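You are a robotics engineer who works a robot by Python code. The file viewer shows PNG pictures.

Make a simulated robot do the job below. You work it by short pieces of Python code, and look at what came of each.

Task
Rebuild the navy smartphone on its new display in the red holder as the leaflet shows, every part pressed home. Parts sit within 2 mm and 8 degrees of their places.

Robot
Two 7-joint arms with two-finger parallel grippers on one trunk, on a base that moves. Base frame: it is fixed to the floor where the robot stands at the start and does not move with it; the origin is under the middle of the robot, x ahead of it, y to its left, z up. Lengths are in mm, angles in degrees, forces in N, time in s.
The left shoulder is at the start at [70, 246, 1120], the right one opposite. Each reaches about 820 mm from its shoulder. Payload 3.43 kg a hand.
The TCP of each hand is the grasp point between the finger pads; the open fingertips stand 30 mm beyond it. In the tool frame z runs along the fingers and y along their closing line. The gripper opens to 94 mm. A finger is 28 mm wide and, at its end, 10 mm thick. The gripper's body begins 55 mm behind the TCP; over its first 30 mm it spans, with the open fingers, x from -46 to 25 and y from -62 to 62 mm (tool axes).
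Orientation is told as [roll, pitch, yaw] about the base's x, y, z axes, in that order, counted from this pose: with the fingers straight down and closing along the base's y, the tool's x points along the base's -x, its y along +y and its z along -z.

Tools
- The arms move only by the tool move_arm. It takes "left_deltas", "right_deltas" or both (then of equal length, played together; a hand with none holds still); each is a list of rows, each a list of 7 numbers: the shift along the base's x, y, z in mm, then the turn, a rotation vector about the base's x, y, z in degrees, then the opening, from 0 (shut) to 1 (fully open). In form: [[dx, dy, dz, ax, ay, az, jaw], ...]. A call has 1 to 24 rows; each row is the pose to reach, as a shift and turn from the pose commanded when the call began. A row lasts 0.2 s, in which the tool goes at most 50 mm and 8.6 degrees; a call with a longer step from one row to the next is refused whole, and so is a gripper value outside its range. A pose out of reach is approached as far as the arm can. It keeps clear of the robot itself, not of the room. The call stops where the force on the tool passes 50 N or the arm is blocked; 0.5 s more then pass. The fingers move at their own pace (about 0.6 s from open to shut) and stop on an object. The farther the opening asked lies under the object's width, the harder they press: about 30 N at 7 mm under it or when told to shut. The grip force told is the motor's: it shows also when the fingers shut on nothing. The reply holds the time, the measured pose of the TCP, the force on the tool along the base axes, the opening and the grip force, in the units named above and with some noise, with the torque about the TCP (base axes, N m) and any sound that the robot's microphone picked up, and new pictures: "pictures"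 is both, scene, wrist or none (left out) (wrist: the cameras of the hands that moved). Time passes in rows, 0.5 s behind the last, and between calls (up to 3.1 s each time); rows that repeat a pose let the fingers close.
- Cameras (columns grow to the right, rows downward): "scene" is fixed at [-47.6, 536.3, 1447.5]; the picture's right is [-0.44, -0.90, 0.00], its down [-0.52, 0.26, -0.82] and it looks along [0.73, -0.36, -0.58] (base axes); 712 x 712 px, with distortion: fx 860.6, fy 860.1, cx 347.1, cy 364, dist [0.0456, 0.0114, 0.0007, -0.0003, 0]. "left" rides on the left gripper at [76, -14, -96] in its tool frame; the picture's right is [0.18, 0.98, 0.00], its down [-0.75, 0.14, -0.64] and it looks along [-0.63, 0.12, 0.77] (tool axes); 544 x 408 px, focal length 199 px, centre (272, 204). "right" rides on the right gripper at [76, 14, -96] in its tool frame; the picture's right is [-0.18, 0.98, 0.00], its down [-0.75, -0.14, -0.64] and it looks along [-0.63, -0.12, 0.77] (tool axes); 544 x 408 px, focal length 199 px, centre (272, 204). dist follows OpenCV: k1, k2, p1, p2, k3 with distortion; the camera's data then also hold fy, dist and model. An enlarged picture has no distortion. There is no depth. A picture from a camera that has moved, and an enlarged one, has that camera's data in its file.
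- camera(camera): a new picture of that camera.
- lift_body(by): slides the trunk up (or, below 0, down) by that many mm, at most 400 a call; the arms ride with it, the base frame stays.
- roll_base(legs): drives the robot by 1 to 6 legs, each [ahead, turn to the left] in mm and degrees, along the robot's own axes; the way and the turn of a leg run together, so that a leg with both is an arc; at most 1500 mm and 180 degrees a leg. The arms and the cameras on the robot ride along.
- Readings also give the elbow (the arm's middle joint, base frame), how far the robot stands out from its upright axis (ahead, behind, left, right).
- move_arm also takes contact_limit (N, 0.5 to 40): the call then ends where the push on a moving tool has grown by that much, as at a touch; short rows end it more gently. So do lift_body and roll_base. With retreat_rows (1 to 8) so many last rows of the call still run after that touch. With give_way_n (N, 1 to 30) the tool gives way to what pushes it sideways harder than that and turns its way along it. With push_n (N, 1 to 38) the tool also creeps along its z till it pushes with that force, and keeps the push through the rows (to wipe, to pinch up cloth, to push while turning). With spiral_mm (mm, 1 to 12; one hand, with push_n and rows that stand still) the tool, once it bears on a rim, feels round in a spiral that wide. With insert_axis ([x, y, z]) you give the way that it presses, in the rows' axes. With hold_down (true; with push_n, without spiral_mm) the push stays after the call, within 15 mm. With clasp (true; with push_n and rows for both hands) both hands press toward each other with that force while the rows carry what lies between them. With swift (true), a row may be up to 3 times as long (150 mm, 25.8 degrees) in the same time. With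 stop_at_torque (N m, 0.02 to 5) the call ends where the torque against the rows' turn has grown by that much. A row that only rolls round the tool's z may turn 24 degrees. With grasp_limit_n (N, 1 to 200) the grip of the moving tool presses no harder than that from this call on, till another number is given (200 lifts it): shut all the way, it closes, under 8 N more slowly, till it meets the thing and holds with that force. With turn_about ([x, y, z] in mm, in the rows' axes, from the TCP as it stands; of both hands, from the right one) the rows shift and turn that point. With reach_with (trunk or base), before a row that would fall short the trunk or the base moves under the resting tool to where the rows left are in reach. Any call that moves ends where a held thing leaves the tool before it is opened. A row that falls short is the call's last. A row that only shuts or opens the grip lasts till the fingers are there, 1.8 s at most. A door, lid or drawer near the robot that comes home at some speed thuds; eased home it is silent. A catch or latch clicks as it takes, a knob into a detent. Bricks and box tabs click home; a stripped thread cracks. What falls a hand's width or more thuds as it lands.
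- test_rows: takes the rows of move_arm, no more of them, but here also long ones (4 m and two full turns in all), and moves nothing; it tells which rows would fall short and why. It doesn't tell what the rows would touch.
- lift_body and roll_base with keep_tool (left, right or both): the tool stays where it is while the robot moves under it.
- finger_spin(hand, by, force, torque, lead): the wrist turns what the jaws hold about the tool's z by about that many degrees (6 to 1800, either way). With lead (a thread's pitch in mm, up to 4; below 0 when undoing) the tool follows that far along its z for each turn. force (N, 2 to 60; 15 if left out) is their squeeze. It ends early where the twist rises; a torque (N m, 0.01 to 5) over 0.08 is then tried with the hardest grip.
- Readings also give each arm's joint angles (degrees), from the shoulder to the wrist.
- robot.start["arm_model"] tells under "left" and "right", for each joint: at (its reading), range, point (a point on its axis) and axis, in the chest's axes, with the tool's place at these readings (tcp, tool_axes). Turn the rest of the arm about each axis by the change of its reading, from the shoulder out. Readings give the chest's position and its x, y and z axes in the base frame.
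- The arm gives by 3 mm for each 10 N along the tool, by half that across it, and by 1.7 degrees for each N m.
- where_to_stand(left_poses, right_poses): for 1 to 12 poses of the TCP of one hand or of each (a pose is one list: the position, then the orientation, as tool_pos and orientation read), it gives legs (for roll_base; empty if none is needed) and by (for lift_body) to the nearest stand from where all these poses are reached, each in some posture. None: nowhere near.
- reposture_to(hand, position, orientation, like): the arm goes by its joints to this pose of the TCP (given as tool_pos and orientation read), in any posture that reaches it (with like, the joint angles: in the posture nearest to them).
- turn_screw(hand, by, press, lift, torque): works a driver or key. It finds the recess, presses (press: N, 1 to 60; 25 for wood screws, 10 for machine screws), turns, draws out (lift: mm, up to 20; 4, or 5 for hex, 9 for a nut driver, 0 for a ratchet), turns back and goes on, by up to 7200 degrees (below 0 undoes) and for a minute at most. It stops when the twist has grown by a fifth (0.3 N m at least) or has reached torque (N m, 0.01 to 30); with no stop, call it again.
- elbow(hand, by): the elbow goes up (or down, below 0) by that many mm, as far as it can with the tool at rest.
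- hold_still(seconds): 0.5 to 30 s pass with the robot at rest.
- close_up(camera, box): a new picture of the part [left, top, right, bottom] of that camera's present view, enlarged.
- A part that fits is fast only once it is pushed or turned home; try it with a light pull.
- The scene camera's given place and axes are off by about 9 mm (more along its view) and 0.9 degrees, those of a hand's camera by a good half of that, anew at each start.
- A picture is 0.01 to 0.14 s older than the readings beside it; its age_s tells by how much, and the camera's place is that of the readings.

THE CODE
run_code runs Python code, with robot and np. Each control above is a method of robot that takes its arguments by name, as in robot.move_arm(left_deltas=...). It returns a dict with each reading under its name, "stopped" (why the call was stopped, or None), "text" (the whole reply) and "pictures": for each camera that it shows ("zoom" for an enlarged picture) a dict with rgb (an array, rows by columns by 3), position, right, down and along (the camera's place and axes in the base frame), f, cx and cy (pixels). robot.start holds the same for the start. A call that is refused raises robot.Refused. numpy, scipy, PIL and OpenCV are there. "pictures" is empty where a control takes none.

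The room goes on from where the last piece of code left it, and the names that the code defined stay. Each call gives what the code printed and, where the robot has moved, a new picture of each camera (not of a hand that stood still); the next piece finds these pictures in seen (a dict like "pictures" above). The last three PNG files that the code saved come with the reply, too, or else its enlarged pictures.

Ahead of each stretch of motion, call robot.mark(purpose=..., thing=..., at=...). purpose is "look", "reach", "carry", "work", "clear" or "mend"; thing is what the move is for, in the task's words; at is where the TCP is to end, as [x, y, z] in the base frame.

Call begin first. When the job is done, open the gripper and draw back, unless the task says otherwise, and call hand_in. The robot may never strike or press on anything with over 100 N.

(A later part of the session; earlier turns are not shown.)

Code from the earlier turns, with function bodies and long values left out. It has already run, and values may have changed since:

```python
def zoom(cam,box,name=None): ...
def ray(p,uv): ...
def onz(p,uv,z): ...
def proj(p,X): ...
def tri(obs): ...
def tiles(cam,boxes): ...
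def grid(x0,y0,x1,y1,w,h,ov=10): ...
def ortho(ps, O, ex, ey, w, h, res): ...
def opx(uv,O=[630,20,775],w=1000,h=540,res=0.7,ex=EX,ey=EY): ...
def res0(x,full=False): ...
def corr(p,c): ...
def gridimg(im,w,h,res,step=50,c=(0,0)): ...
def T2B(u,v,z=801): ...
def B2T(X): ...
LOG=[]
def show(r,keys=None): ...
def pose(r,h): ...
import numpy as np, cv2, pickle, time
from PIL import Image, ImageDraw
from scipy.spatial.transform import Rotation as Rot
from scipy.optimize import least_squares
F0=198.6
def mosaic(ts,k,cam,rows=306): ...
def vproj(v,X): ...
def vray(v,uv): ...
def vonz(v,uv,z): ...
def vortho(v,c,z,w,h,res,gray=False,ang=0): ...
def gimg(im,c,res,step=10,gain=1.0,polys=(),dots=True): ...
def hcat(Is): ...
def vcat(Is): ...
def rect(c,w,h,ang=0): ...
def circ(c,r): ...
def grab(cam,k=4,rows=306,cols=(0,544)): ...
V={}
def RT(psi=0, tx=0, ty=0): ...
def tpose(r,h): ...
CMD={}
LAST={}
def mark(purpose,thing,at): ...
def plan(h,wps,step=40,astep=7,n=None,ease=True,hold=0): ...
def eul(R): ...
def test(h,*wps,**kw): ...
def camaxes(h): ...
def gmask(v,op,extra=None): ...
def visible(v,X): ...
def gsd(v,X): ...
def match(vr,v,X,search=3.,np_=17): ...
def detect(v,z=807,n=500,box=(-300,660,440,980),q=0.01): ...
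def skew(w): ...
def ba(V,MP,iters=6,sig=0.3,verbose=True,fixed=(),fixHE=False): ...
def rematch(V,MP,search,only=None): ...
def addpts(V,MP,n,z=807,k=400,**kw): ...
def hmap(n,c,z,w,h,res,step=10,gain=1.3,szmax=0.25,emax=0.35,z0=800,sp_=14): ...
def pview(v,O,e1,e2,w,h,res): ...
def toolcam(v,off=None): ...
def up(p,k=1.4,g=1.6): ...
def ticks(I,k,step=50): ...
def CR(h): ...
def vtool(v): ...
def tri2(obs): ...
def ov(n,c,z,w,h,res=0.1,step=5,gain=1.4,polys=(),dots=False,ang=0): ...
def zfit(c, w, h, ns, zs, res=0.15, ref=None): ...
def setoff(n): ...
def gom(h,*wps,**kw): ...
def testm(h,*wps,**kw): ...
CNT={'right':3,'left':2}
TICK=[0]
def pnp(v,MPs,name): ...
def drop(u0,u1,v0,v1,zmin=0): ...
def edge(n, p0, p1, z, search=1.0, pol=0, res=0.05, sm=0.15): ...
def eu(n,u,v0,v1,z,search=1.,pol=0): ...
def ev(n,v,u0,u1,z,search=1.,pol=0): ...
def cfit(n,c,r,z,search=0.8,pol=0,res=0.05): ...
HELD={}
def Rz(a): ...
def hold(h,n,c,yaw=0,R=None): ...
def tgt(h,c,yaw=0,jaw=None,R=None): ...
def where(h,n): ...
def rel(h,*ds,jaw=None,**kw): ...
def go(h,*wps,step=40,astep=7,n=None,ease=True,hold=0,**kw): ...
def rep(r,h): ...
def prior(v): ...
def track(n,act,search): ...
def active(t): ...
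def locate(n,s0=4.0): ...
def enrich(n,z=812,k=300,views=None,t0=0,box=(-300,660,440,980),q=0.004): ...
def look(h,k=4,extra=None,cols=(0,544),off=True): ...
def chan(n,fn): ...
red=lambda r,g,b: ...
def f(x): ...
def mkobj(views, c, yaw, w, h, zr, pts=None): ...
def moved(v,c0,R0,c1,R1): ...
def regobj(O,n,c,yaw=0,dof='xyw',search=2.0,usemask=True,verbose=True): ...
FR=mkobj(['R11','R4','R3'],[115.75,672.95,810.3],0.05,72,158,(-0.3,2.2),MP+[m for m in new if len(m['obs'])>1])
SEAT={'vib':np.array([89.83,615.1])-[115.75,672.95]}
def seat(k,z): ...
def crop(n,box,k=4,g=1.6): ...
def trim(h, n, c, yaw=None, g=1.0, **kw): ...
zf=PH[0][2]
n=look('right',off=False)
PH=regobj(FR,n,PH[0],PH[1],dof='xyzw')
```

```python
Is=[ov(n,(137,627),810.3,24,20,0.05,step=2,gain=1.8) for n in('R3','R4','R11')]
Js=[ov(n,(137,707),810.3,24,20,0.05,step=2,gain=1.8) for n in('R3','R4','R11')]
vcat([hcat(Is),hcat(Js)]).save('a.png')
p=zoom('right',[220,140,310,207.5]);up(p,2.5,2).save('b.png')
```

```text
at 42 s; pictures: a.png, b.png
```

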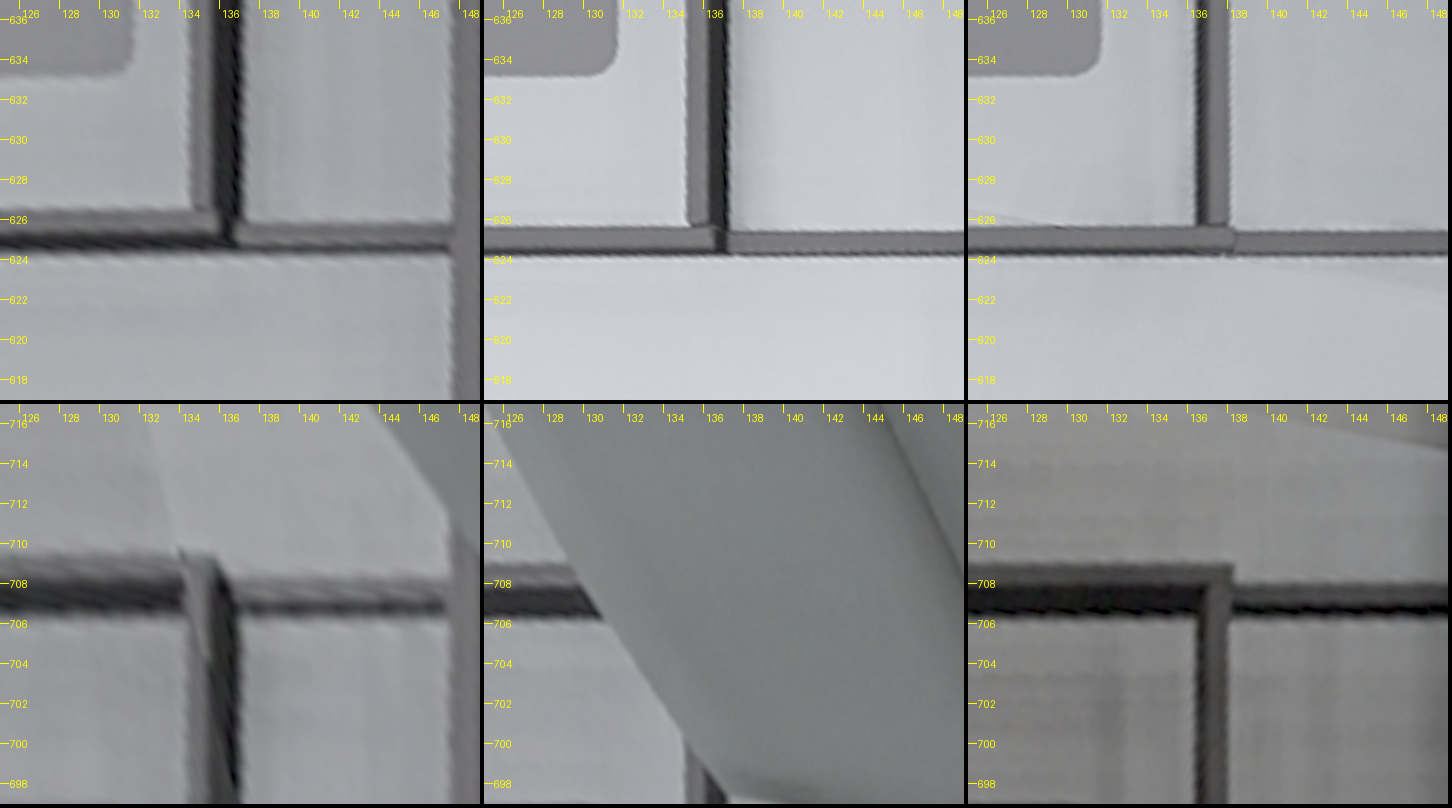

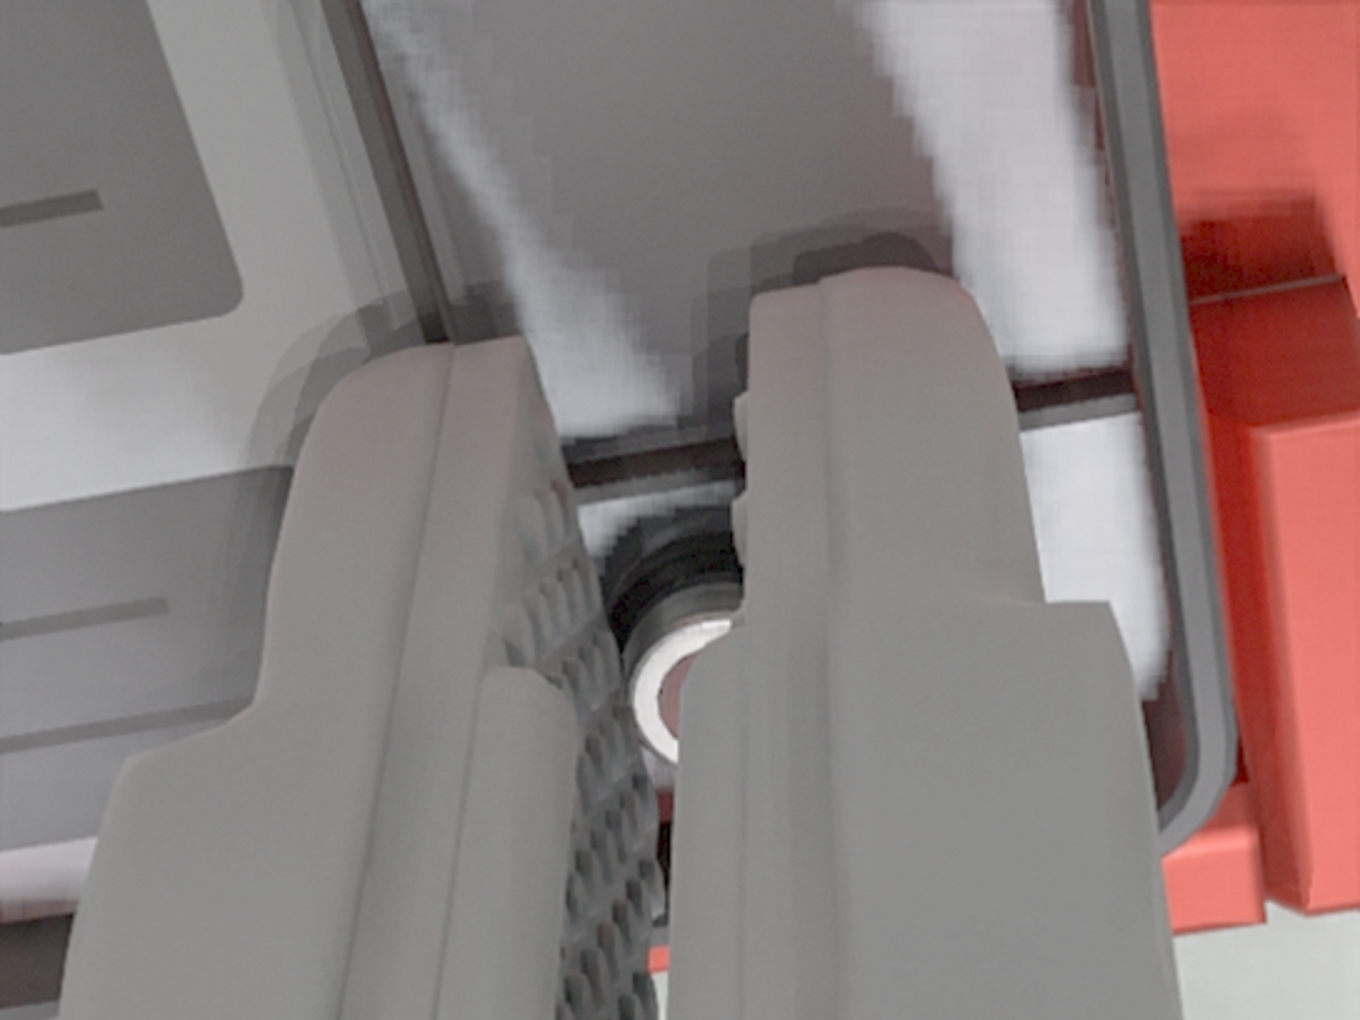

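```python
def zview(n,box,p=None):
    v=V[n];p=p or zoom(v['cam'],box);return dict(v,img=p['rgb'],f=p['f'],cx=p['cx'],cy=p['cy'])
def overlay(v,curves,k=3,g=2.0,box=None):
    im=(255*(v['img']/255.)**(1/g)).astype(np.uint8);H,W=im.shape[:2];b=box or (0,0,W,H)
    I=Image.fromarray(im).crop(b).resize((int((b[2]-b[0])*k),int((b[3]-b[1])*k)),Image.BICUBIC);d=ImageDraw.Draw(I)
    for P,z,col in curves:
        P=np.array(P);X=np.c_[P[:,:2],np.full(len(P),z)] if P.shape[1]==2 or z is not None else P
        q=(vproj(v,X)-b[:2])*k-.5;d.line([tuple(a) for a in np.vstack([q,q[:1]])],fill=col)
    return I
vz=zview(n,[243,163,288,196.75]);c,_=where('right',n);s=seat('vib',0);zf=PH[0][2]
cv=[(circ(c,3.27),c[2],(255,0,0)),(circ(c,5),c[2]-2.7,(255,255,0)),(circ(s,6.46),zf+1.8,(0,255,0)),(circ(s,6.46),zf,(0,255,255))]
hcat([overlay(vz,[],2.5,2.6,(120,60,400,380)),overlay(vz,cv,2.5,2.6,(120,60,400,380))]).save('a.png')
```

```text
at 42 s; pictures: a.png
```

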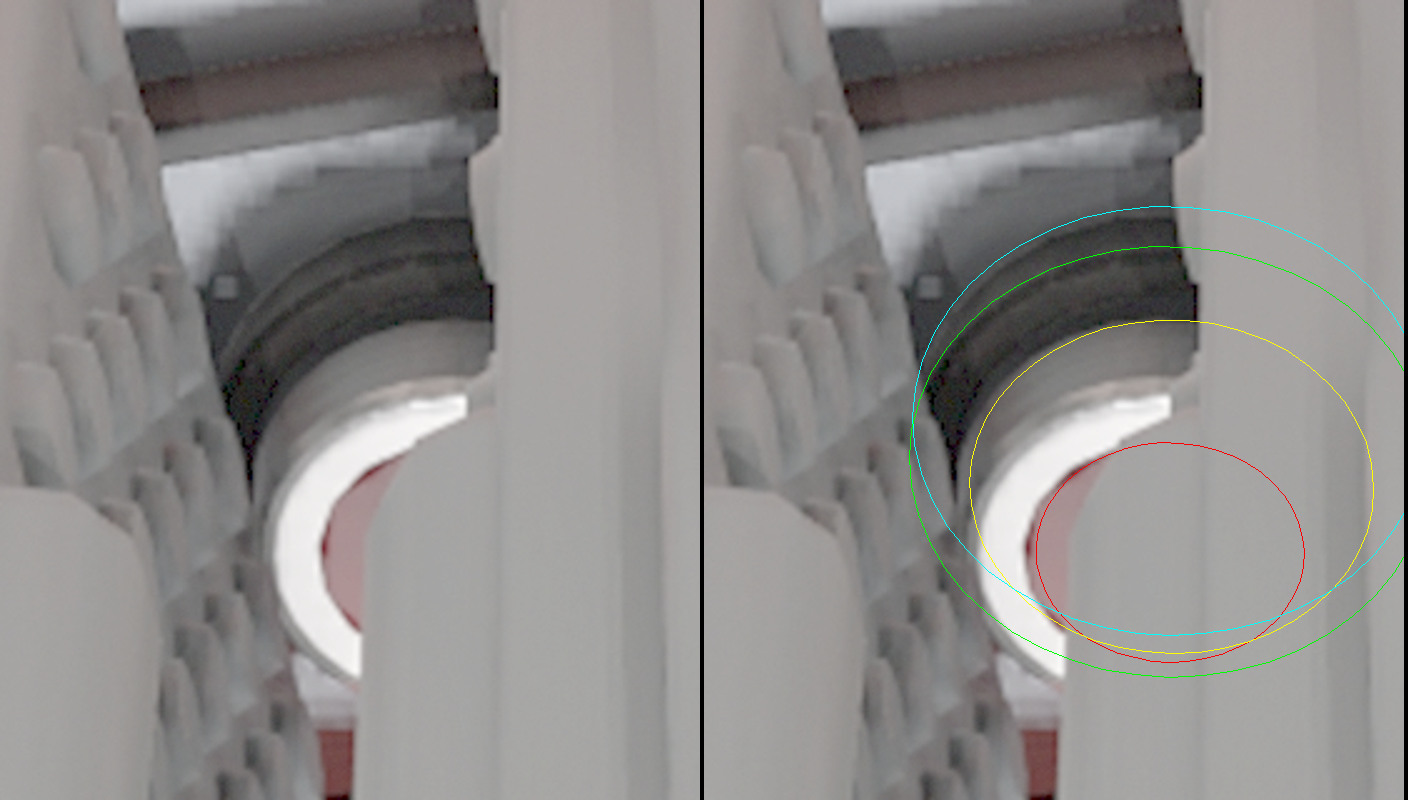

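```python
rel('right',[-0.3,-0.25,0],[-0.3,-0.25,-4],n=6,ease=False,contact_limit=4)
n=look('right',off=False);PH=regobj(FR,n,PH[0],PH[1],dof='xyzw');print(where('right',n),seat('vib',0))
vz=zview(n,[243,163,288,196.75]);c,_=where('right',n);s=seat('vib',0);zf=PH[0][2]
cv=[(circ(c,3.27),c[2],(255,0,0)),(circ(c,5),c[2]-2.7,(255,255,0)),(circ(s,6.46),zf+1.8,(0,255,0)),(circ(s,6.46),zf,(0,255,255))]
hcat([overlay(vz,[],2.5,2.6,(120,60,400,380)),overlay(vz,cv,2.5,2.6,(120,60,400,380))]).save('a.png')
```

```text
r t=44.0 pos [315.84 510.27 850.4 ] cmd [317.57 510.62 847.4 ] F [-0.13  0.57  0.8 ] T [ 0.03 -0.04 -0.02] open 8.6 grip 13.3
    ["stopped in row 6 (right hand): the force on the tool changed by as much as was asked; the commanded pose now lies on the row's line, as far along as the tool got"]
R27 pts 27 res 0.22 TCP [320.52 508.14 853.25] ori [ 0.44 -0.25 89.96] OFF [ 2.95 -2.48  5.85]
reg R27 180 res 0.17 [340.24 566.59 819.79] [0.   0.   0.11]
(array([313.83, 508.15, 825.14]), array([0.06, 0.13, 0.08])) [314.43 508.69   0.  ]
at 44 s; pictures: scene, a.png
```

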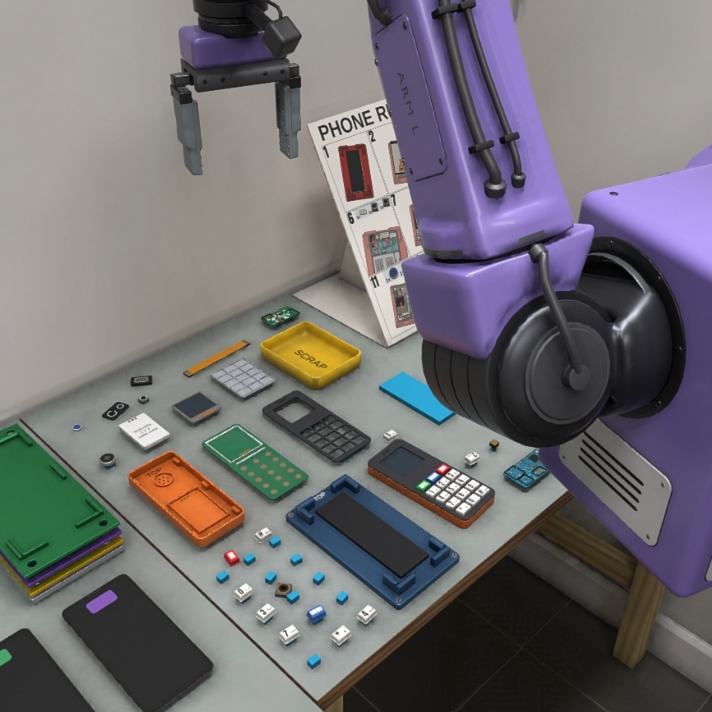

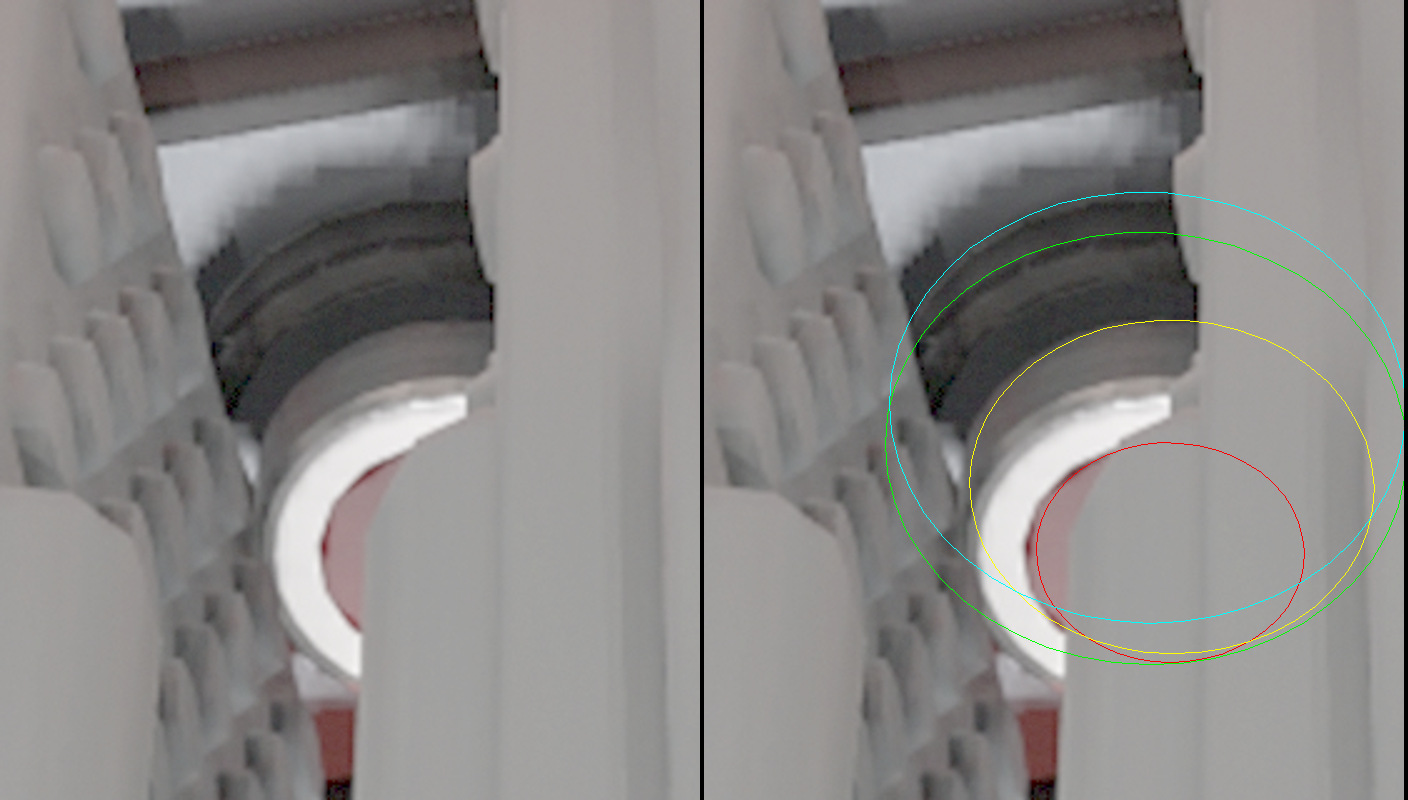

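```python
rel('right',[0.15,0.15,0],[0.15,0.15,-2.2],n=3,ease=False,hold=2)
n=look('right',off=False);PH=regobj(FR,n,PH[0],PH[1],dof='xyzw');print(where('right',n),seat('vib',0))
vz=zview(n,[243,163,288,196.75]);c,_=where('right',n);s=seat('vib',0);zf=PH[0][2]
cv=[(circ(c,3.27),c[2],(255,0,0)),(circ(c,5),c[2]-2.7,(255,255,0)),(circ(s,6.46),zf+1.8,(0,255,0)),(circ(s,6.46),zf,(0,255,255))]
hcat([overlay(vz,[],2.5,2.6,(120,60,400,380)),overlay(vz,cv,2.5,2.6,(120,60,400,380))]).save('a.png')
```

```text
r t=45.1 pos [315.84 510.27 850.1 ] cmd [317.72 510.77 845.2 ] F [ 0.32 -0.31  6.5 ] T [ 0.01 -0.1  -0.01] open 8.6 grip 13.0
R28 pts 26 res 0.26 TCP [319.92 507.95 852.82] ori [ 0.3  -0.35 89.8 ] OFF [ 2.2  -2.82  7.62]
reg R28 179 res 0.17 [339.9  566.37 819.73] [ 0.    0.   -0.03]
(array([313.29, 508.03, 824.7 ]), array([ 0.16, -0.  , -0.08])) [313.95 508.53   0.  ]
at 45 s; pictures: scene, a.png
```

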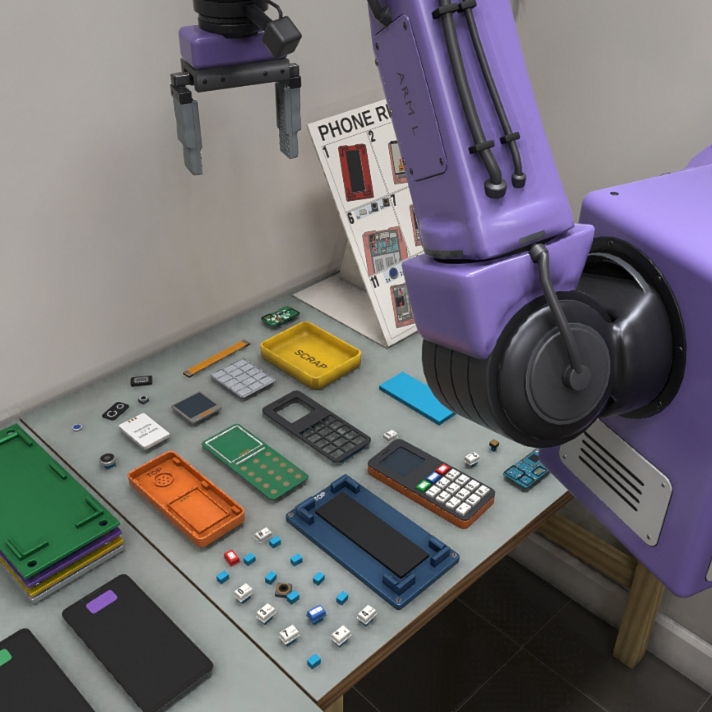

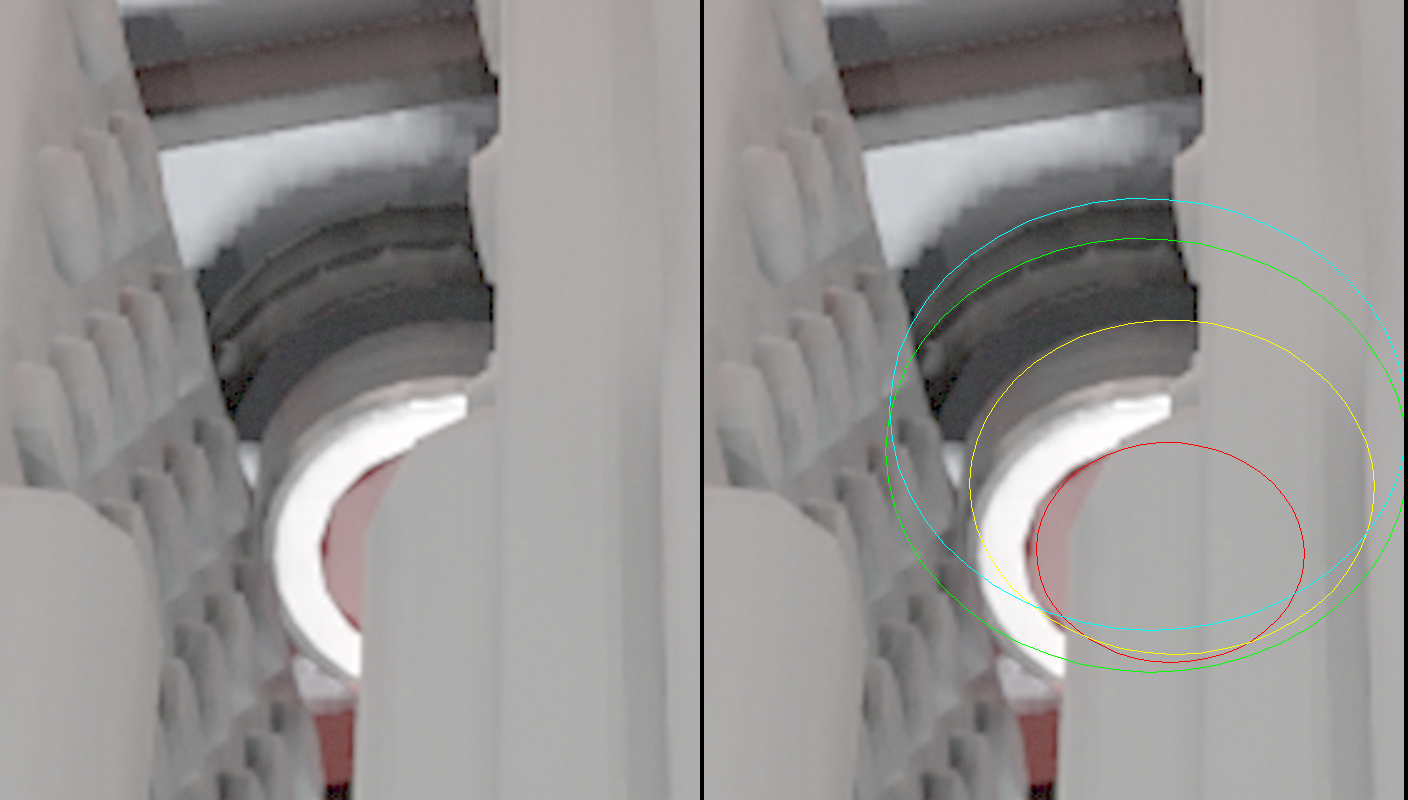

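```python
rel('right',[0,0,2.3],[0.3,0.2,2.3],n=3,ease=False)
n=look('right',off=False);PH=regobj(FR,n,PH[0],PH[1],dof='xyzw');print(where('right',n),seat('vib',0))
vz=zview(n,[243,163,288,196.75]);c,_=where('right',n);s=seat('vib',0);zf=PH[0][2]
cv=[(circ(c,3.27),c[2],(255,0,0)),(circ(c,5),c[2]-2.7,(255,255,0)),(circ(s,6.46),zf+1.8,(0,255,0)),(circ(s,6.46),zf,(0,255,255))]
hcat([overlay(vz,[],2.5,2.6,(120,60,400,380)),overlay(vz,cv,2.5,2.6,(120,60,400,380))]).save('a.png')
```

```text
r t=45.8 pos [315.87 510.37 850.4 ] cmd [318.02 510.97 847.5 ] F [-0.95 -0.01  1.9 ] T [ 0.03 -0.02  0.04] open 8.6 grip 13.1
R29 pts 26 res 0.26 TCP [320.   508.01 853.22] ori [ 0.35 -0.25 89.81] OFF [ 1.98 -2.96  5.72]
reg R29 179 res 0.17 [339.92 566.4  819.84] [ 0.    0.   -0.02]
(array([313.35, 508.04, 825.1 ]), array([ 0.06,  0.05, -0.07])) [313.98 508.56   0.  ]
at 46 s; pictures: scene, a.png
```

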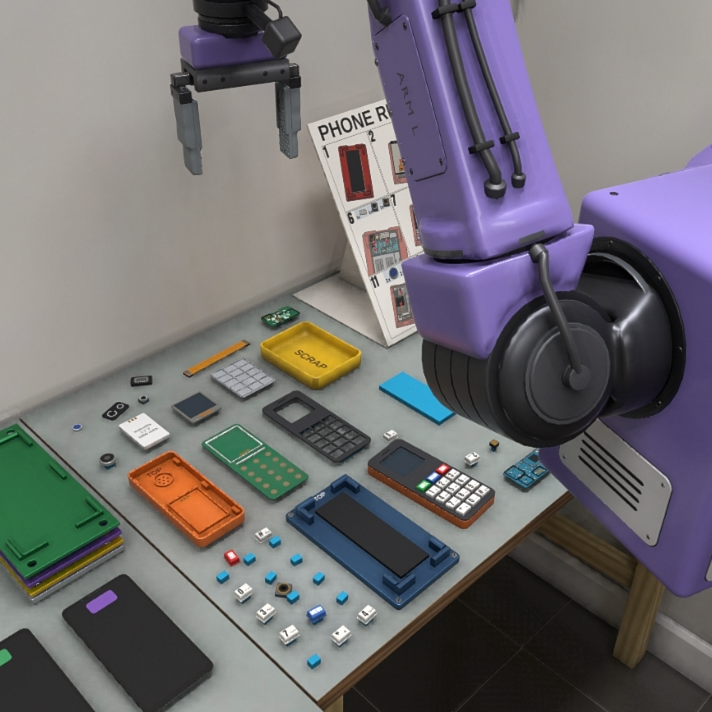

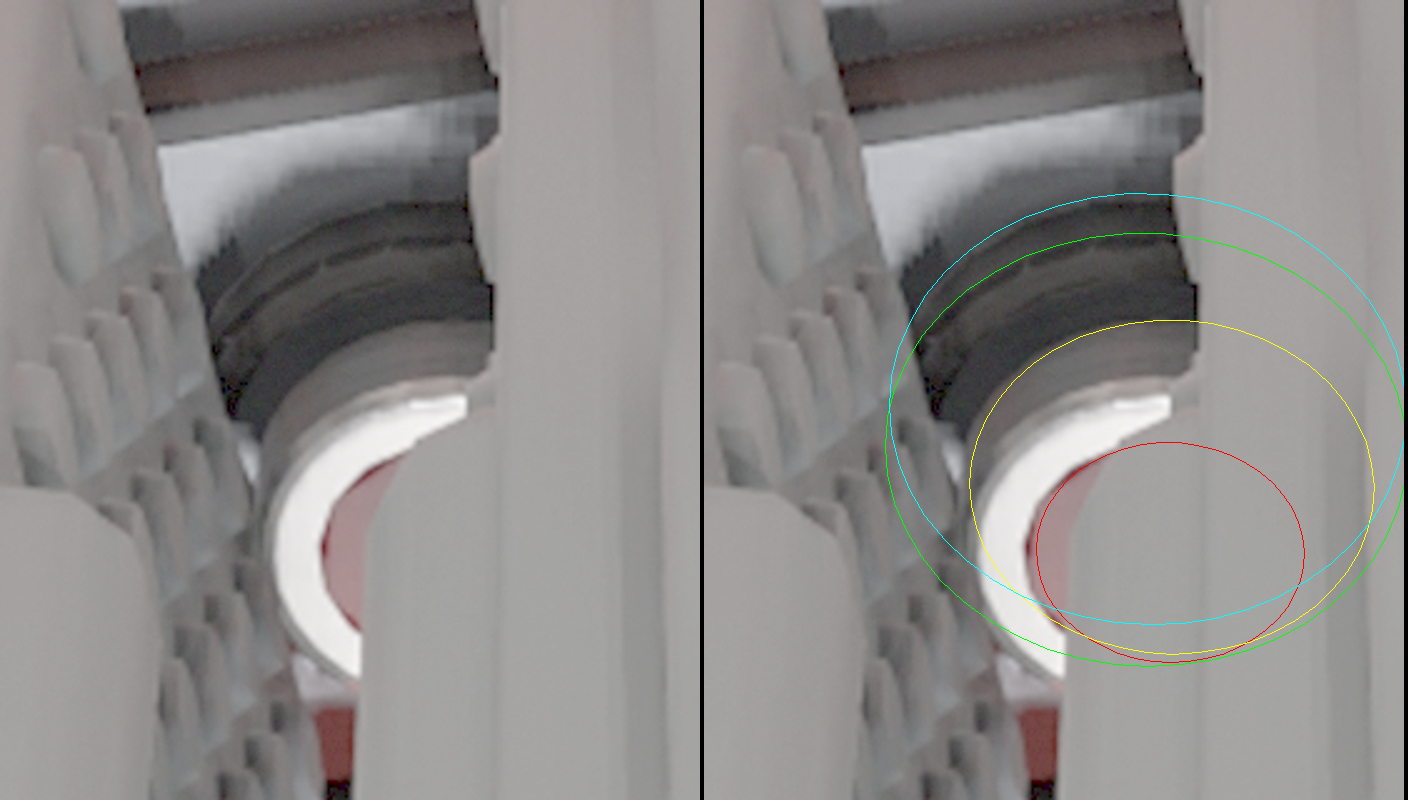

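```python
def vibview(n):
    vz=zview(n,[243,163,288,196.75]);c,_=where('right',n);s=seat('vib',0);zf=PH[0][2]
    cv=[(circ(c,3.27),c[2],(255,0,0)),(circ(c,5),c[2]-2.7,(255,255,0)),(circ(s,6.46),zf+1.8,(0,255,0)),(circ(s,6.46),zf,(0,255,255))]
    hcat([overlay(vz,[],2.5,2.6,(120,60,400,380)),overlay(vz,cv,2.5,2.6,(120,60,400,380))]).save('a.png')
rel('right',[0,0,1.8],n=2,ease=False)
n=look('right');PH=regobj(FR,n,PH[0],PH[1],dof='xyzw');print(where('right',n),seat('vib',0));regobj(FR,n,PH[0],PH[1],dof='xyzabw');vibview(n)
print([ (r['right_orientation']) for r in LOG[-6:]])
```

```text
r t=46.5 pos [317.93 510.23 851.9 ] cmd [318.02 510.97 849.3 ] F [-0.04  0.54 -0.5 ] T [ 0.03 -0.03 -0.01] open 8.6 grip 13.2
R30 pts 26 res 0.22 TCP [320.3  508.17 854.07] ori [ 0.43 -0.23 89.86] OFF [ 2.28 -2.8   4.77]
reg R30 180 res 0.17 [340.04 566.48 819.81] [0.   0.   0.03]
(array([313.61, 508.18, 825.96]), array([ 0.04,  0.12, -0.03])) [314.16 508.61   0.  ]
reg R30 179 res 0.17 [340.06 566.46 819.84] [-0.04 -0.    0.04]
[[-0.3, -0.5, 107.9], [-0.3, -0.5, 108.0], [-0.3, -0.5, 108.0], [-0.4, -0.4, 107.8], [-0.3, -0.5, 107.8], [-0.3, -0.5, 107.8]]
at 46 s; pictures: scene, a.png
```

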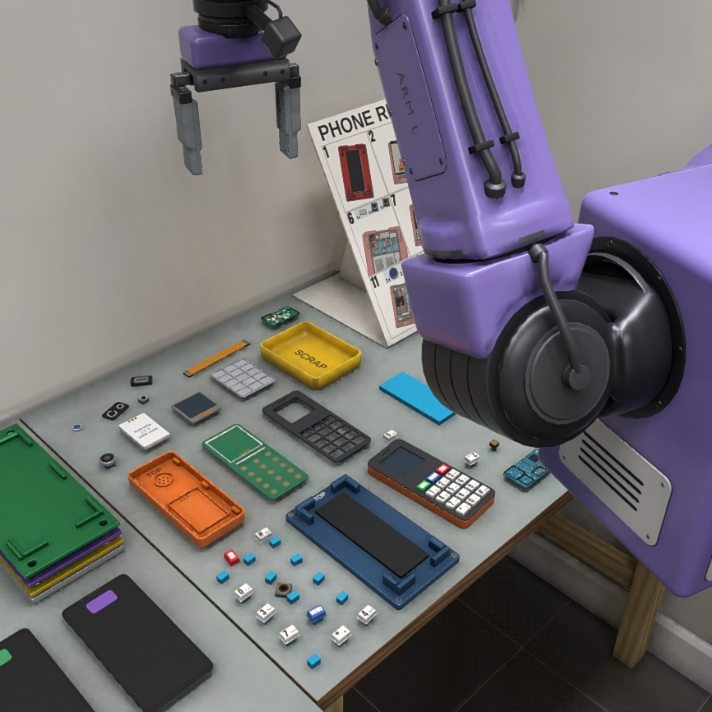

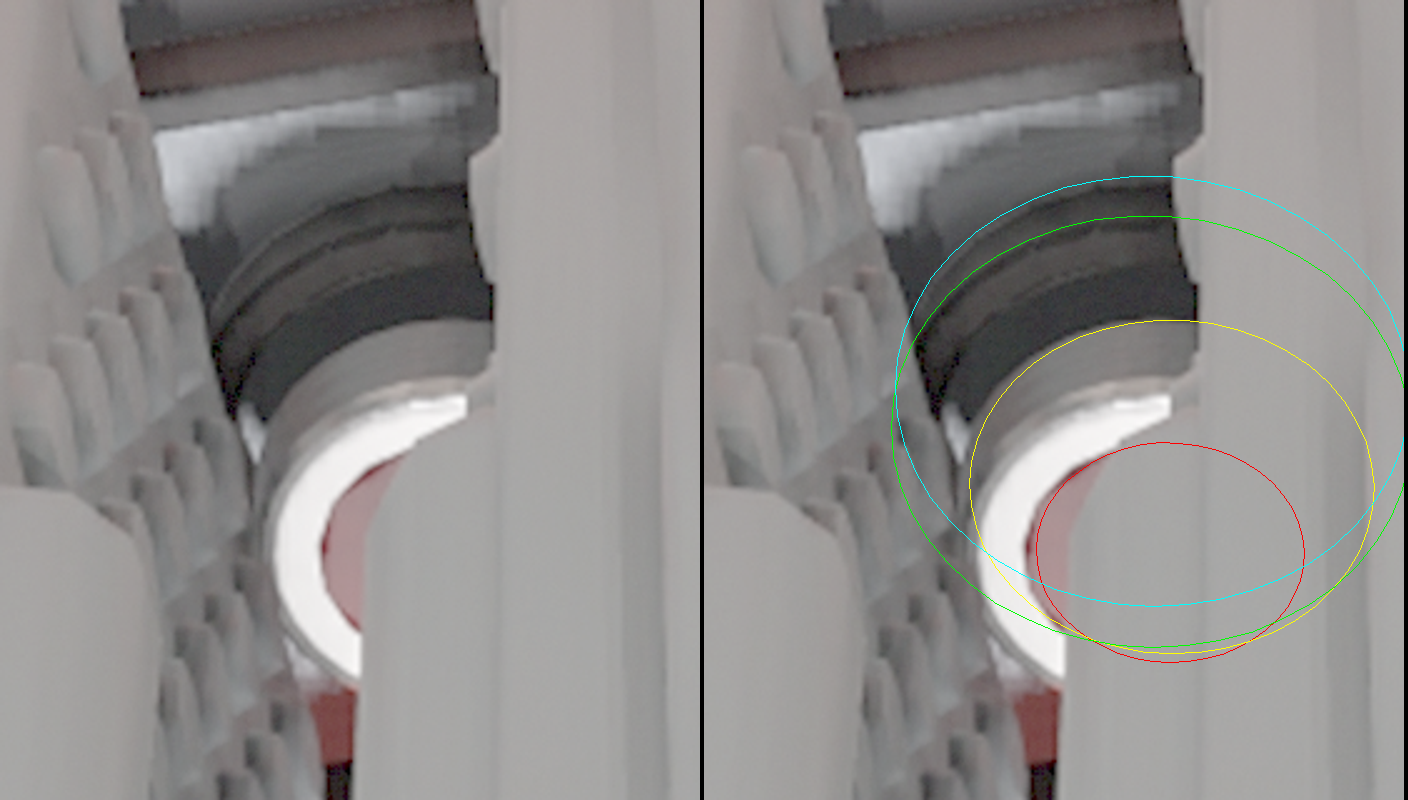

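```python
rel('right',[0.45,0.3,0],n=1,ease=False)
n=look('right');PH=regobj(FR,n,PH[0],PH[1],dof='xyzw');print(where('right',n)[0]-seat('vib',PH[0][2]))
d=where('right',n)[0]-seat('vib',PH[0][2])+[0.25,0.25,0]
if np.linalg.norm(d[:2])<0.2:
    rel('right',[0,0,-3],n=3,ease=False,hold=1)
    n=look('right',off=False);PH=regobj(FR,n,PH[0],PH[1],dof='xyzw');print(where('right',n)[0]-seat('vib',PH[0][2]))
vibview(n)
```

```text
r t=47.0 pos [317.91 508.87 852.5 ] cmd [318.47 511.27 849.3 ] F [-0.04  0.85  0.4 ] T [ 0.02  0.02 -0.02] open 8.6 grip 13.1
R31 pts 26 res 0.22 TCP [321.52 508.09 854.16] ori [ 0.41 -0.23 89.8 ] OFF [ 3.05 -3.18  4.86]
reg R31 178 res 0.16 [339.93 566.36 819.9 ] [ 0.    0.   -0.01]
[ 0.84 -0.4   6.15]
at 47 s; pictures: scene, a.png
```

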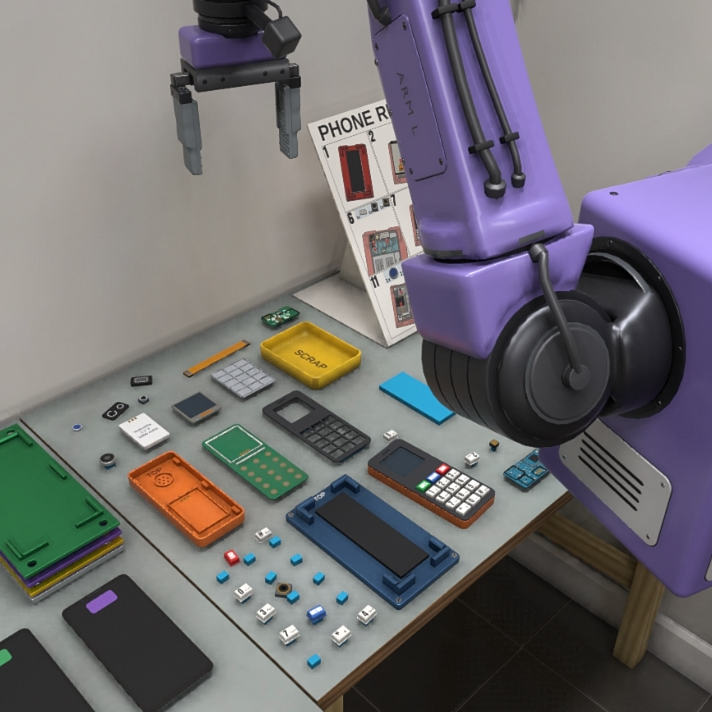

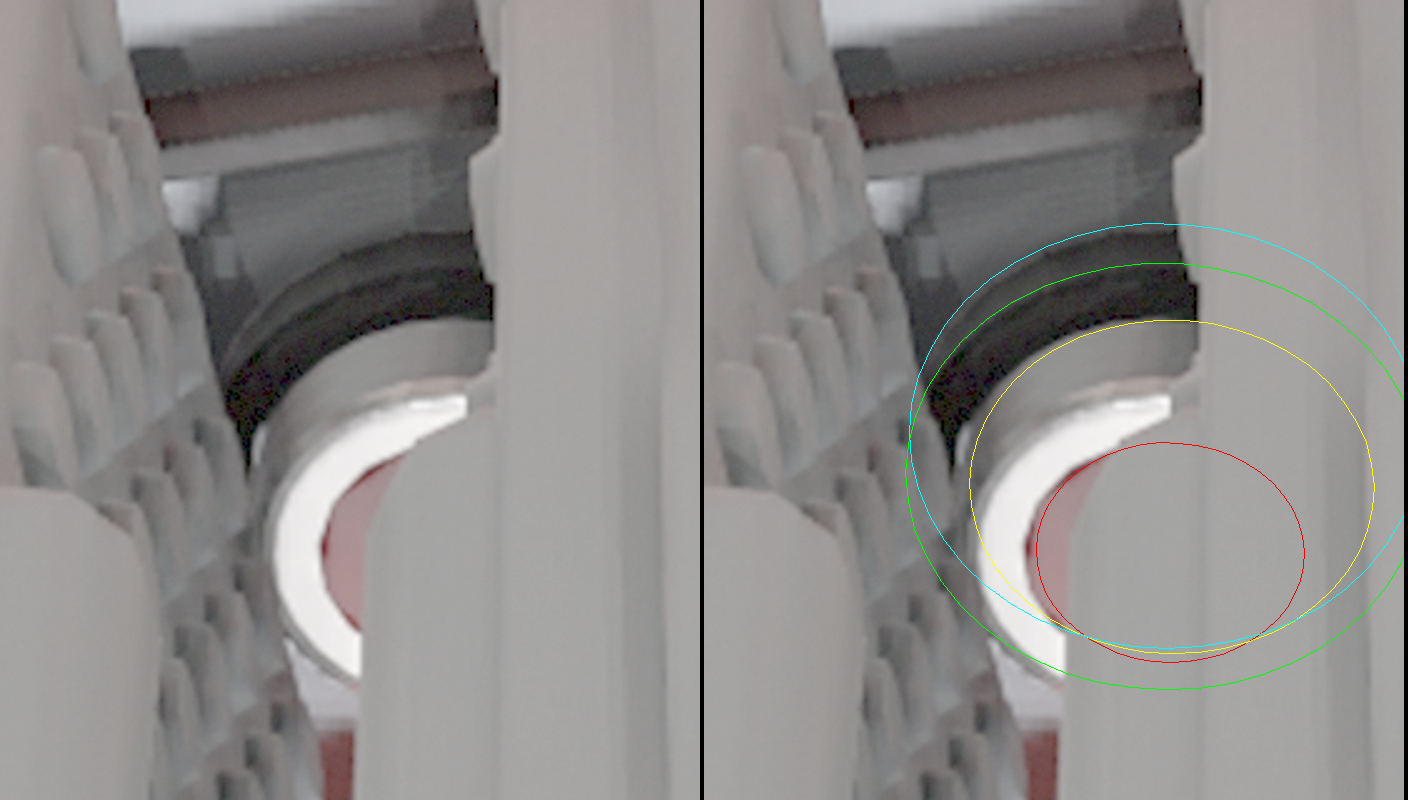

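```python
PH0=(np.array([340.15,566.5,819.75]),0.07);PH=PH0
def reg6(O,n,c,yaw,search=2.0):
    v=V[n];x=np.r_[c,0,0,yaw].astype(float)
    RR=lambda x:Rot.from_euler('xyz',x[3:],degrees=True).as_matrix()
    for s in(search,0.7):
        R1=RR(x);mv={};Q=[];U=[]
        for q,ob in O['pts']:
            X=x[:3]+R1@q
            if not visible(v,X)[0]: continue
            for a in ob:
                if a not in mv: mv[a]=moved(V[a],O['c'],Rz(O['yaw']),x[:3],R1)
            d=(X-v['o'])/np.linalg.norm(X-v['o'])
            for a in sorted(ob,key=lambda a:np.linalg.norm((X-mv[a]['o'])/np.linalg.norm(X-mv[a]['o'])-d)+0.002*np.linalg.norm(X-mv[a]['o']))[:2]:
                u=match(mv[a],v,vonz(mv[a],ob[a],X[2])[0],s)
                if u is not None: Q.append(q);U.append(u);break
        if len(Q)<6: print('reg6: few',len(Q));return None
        Q=np.array(Q);U=np.array(U)
        r=least_squares(lambda z:np.r_[(vproj(v,z[:3]+Q@RR(z).T)-U).ravel(),z[3:5]*2],x,loss='cauchy',f_scale=0.5);x=r.x
    return x[:3],RR(x),len(Q),np.median(np.linalg.norm(r.fun[:-2].reshape(-1,2),axis=1)),x
def anchor(n,off=True):
    q=reg6(PHO,n,*PH0)
    if q is None: return
    w=moved(V[n],q[0],q[1],PH0[0],Rz(PH0[1]));V[n]['o'],V[n]['R']=w['o'],w['R'];V[n]['anch']=True
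    p,R=setoff(n) if off else vtool(V[n])
    print('  phone pts %d res %.2f'%q[2:4],'seen at',q[4]-np.r_[PH0[0],0,0,PH0[1]],'TCP',p,eul(R),'OFF',p-CMD[V[n]['cam']]['p'])
PHO=FR
def lookp(h,off=True,**kw):
    n=look(h,off=off,**kw);anchor(n,off);return n
anchor('R31')
SEAT['vib']+=[-0.25,0];HELD['right'][0][1]-=0.25
d=where('right','R31')[0]-seat('vib',PH[0][2]);print(d)
rel('right',[-0.75*d[0],-d[1],-0.4],n=2,ease=False)
n=lookp('right');print(where('right',n)[0]-seat('vib',PH[0][2]));vibview(n)
```

```text
phone pts 179 res 0.17 seen at [-0.2  -0.17  0.2  -0.05 -0.03 -0.07] TCP [321.8  508.21 853.91] [ 0.43 -0.29 89.88] OFF [ 3.34 -3.06  4.61]
[ 1.06 -0.12  6.06]
r t=47.7 pos [317.52 509.94 851.3 ] cmd [317.67 511.39 848.9 ] F [-0.12 -0.7   0.1 ] T [-0.02  0.04  0.  ] open 8.6 grip 13.3
R32 pts 26 res 0.26 TCP [320.23 508.48 854.  ] ori [ 0.42 -0.27 89.84] OFF [ 2.56 -2.91  5.1 ]
  phone pts 178 res 0.15 seen at [-0.11 -0.14  0.08  0.   -0.03 -0.06] TCP [320.43 508.6  853.93] [ 0.45 -0.27 89.91] OFF [ 2.76 -2.79  5.03]
[-0.32  0.26  6.08]
at 48 s; pictures: scene, a.png
```

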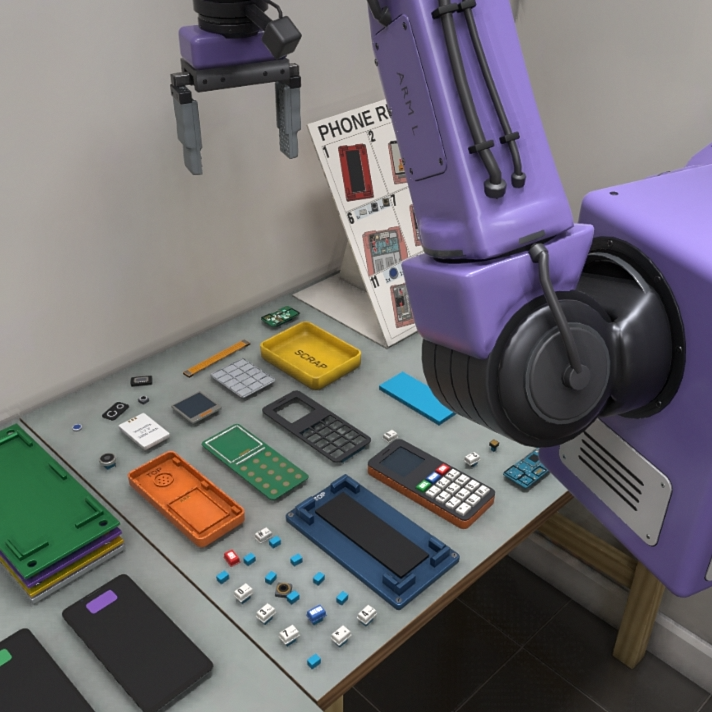

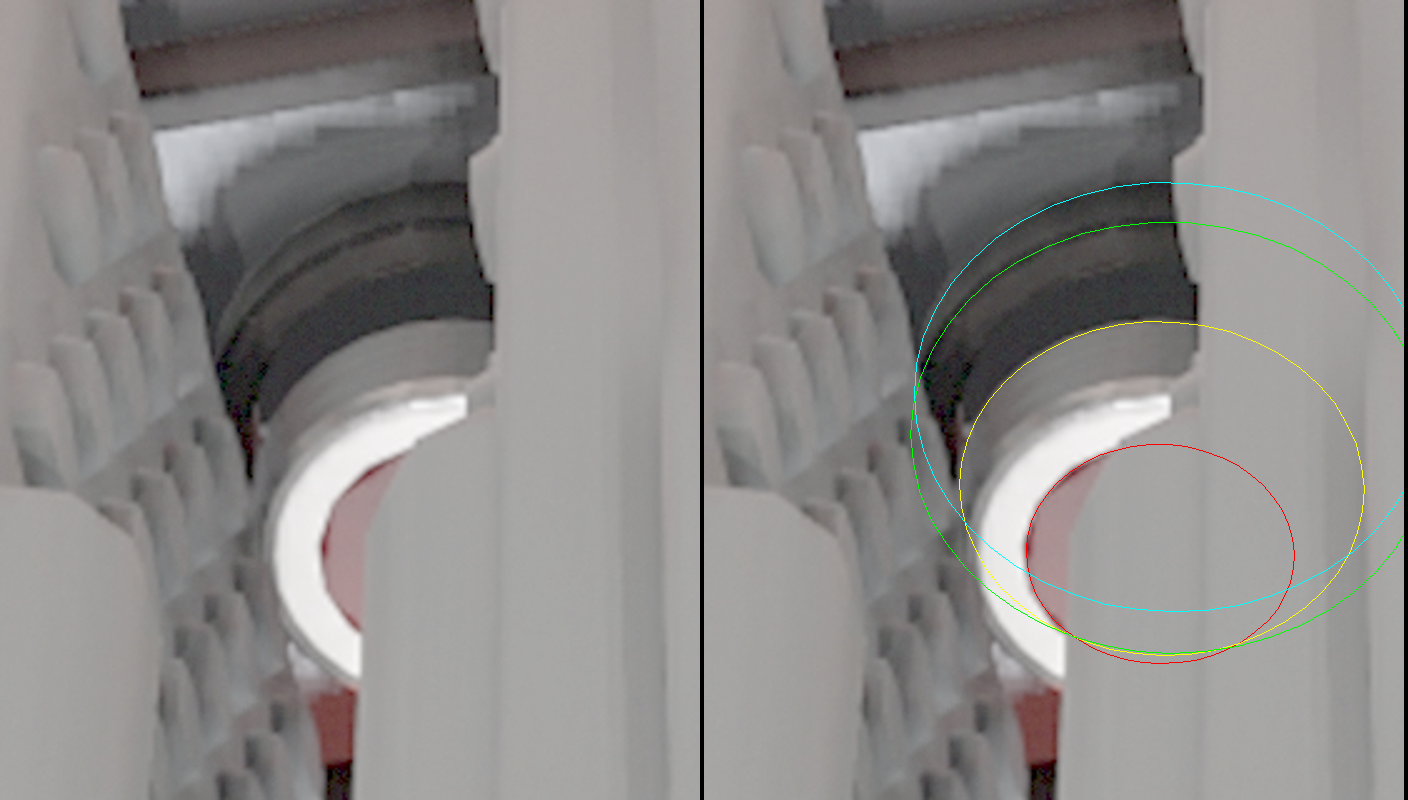

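```python
def lookidle(h):
    CNT[h]+=1;n=h[0].upper()+str(CNT[h]);v=grab(h,4,rows=204);TICK[0]+=1;v['t']=TICK[0];gmask(v,LOG[-1][h+'_opening']);V[n]=v
    q=locate(n);p,R=vtool(v);print(n,q,p,eul(R),'reading',tpose(LOG[-1],h)[0]);return n
print(vtool(V['L2'])[0],eul(vtool(V['L2'])[1]))
lookidle('left')
A=np.array([tpose(r,'left')[0] for r in LOG[2:]]);print(A.mean(0),A.std(0));print(np.c_[[r['time_s'] for r in LOG[2:]],A-A.mean(0)][-14:])
print(np.array([r['right_joint angles'] for r in LOG[-10:]]));print(np.array([r['chest position'] for r in LOG[-10:]]))
Image.new('RGB',(8,8)).save('a.png')
```

```text
[  -8.33  830.63 1123.17] [ -0.18   0.01 -17.86]
L3 (215, np.float64(0.07504393356794731)) [  -8.76  828.84 1124.34] [ -0.09   0.   -17.86] reading [ -13.17  830.62 1121.8 ]
[ -13.44  830.7  1121.48] [0.33 0.36 0.73]
[[33.8   0.28 -0.08  0.32]
 [36.    0.25 -0.18  0.32]
 [36.4   0.21  0.05  0.32]
 [37.3   0.18 -0.05  0.32]
 [39.5   0.34 -0.21  0.42]
 [40.5   0.37 -0.11  0.32]
 [41.    0.25 -0.18  0.42]
 [42.2   0.21 -0.27  0.42]
 [44.    0.21 -0.27  0.42]
 [45.1   0.15 -0.46  0.52]
 [45.8   0.25 -0.18  0.42]
 [46.5   0.28 -0.08  0.42]
 [47.    0.37 -0.11  0.42]
 [47.7   0.28 -0.08  0.32]]
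[[121.9  44.7  45.4 138.8 -71.1 -69.5  -3.3]
 [120.2  43.4  44.9 137.7 -73.  -68.3  -2.9]
 [120.2  43.5  44.7 138.  -73.5 -68.2  -2.6]
 [120.3  43.3  44.6 137.9 -73.5 -68.1  -2.6]
 [120.3  43.2  44.6 138.  -73.5 -68.   -2.5]
 [120.3  43.1  44.6 138.  -73.7 -67.9  -2.4]
 [120.4  43.2  44.5 138.  -73.5 -67.9  -2.5]
 [120.6  43.2  44.6 138.1 -73.3 -68.   -2.6]
 [120.7  43.6  44.4 138.1 -73.3 -68.   -2.9]
 [120.6  43.2  44.6 138.  -73.2 -67.9  -2.7]]
[[ 260.    -0.9 1120.6]
 [ 260.1   -0.9 1120.6]
 [ 260.    -0.9 1120.6]
 [ 259.9   -0.9 1120.6]
 [ 259.9   -0.9 1120.6]
 [ 259.6   -0.8 1120.7]
 [ 259.9   -0.9 1120.5]
 [ 260.1   -0.9 1120.6]
 [ 260.    -1.  1120.6]
 [ 260.    -0.9 1120.6]]
at 48 s; pictures: a.png
```

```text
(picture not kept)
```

```python
rel('right',[0.12,-0.15,-1],[0.12,-0.15,-3.2],n=3,ease=False,hold=2)
n=lookp('right',off=False);print(where('right',n)[0]-seat('vib',PH[0][2]));vibview(n);print(LAST['right']['right_mean force'])
```

```text
r t=48.7 pos [317.96 509.69 850.5 ] cmd [317.79 511.24 845.7 ] F [0.79 0.48 5.2 ] T [ 0.   -0.06 -0.02] open 8.6 grip 12.7
R33 pts 26 res 0.19 TCP [320.15 508.47 852.79] ori [ 0.34 -0.36 89.89] OFF [ 2.36 -2.77  7.09]
  phone pts 176 res 0.17 seen at [-0.07 -0.07 -0.08  0.04  0.   -0.02] TCP [320.24 508.55 852.9 ] [ 0.34 -0.32 89.91] OFF [ 2.45 -2.69  7.2 ]
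[-0.46  0.23  5.04]
[-0.15, -0.03, 5.28]
at 49 s; pictures: scene, a.png
```

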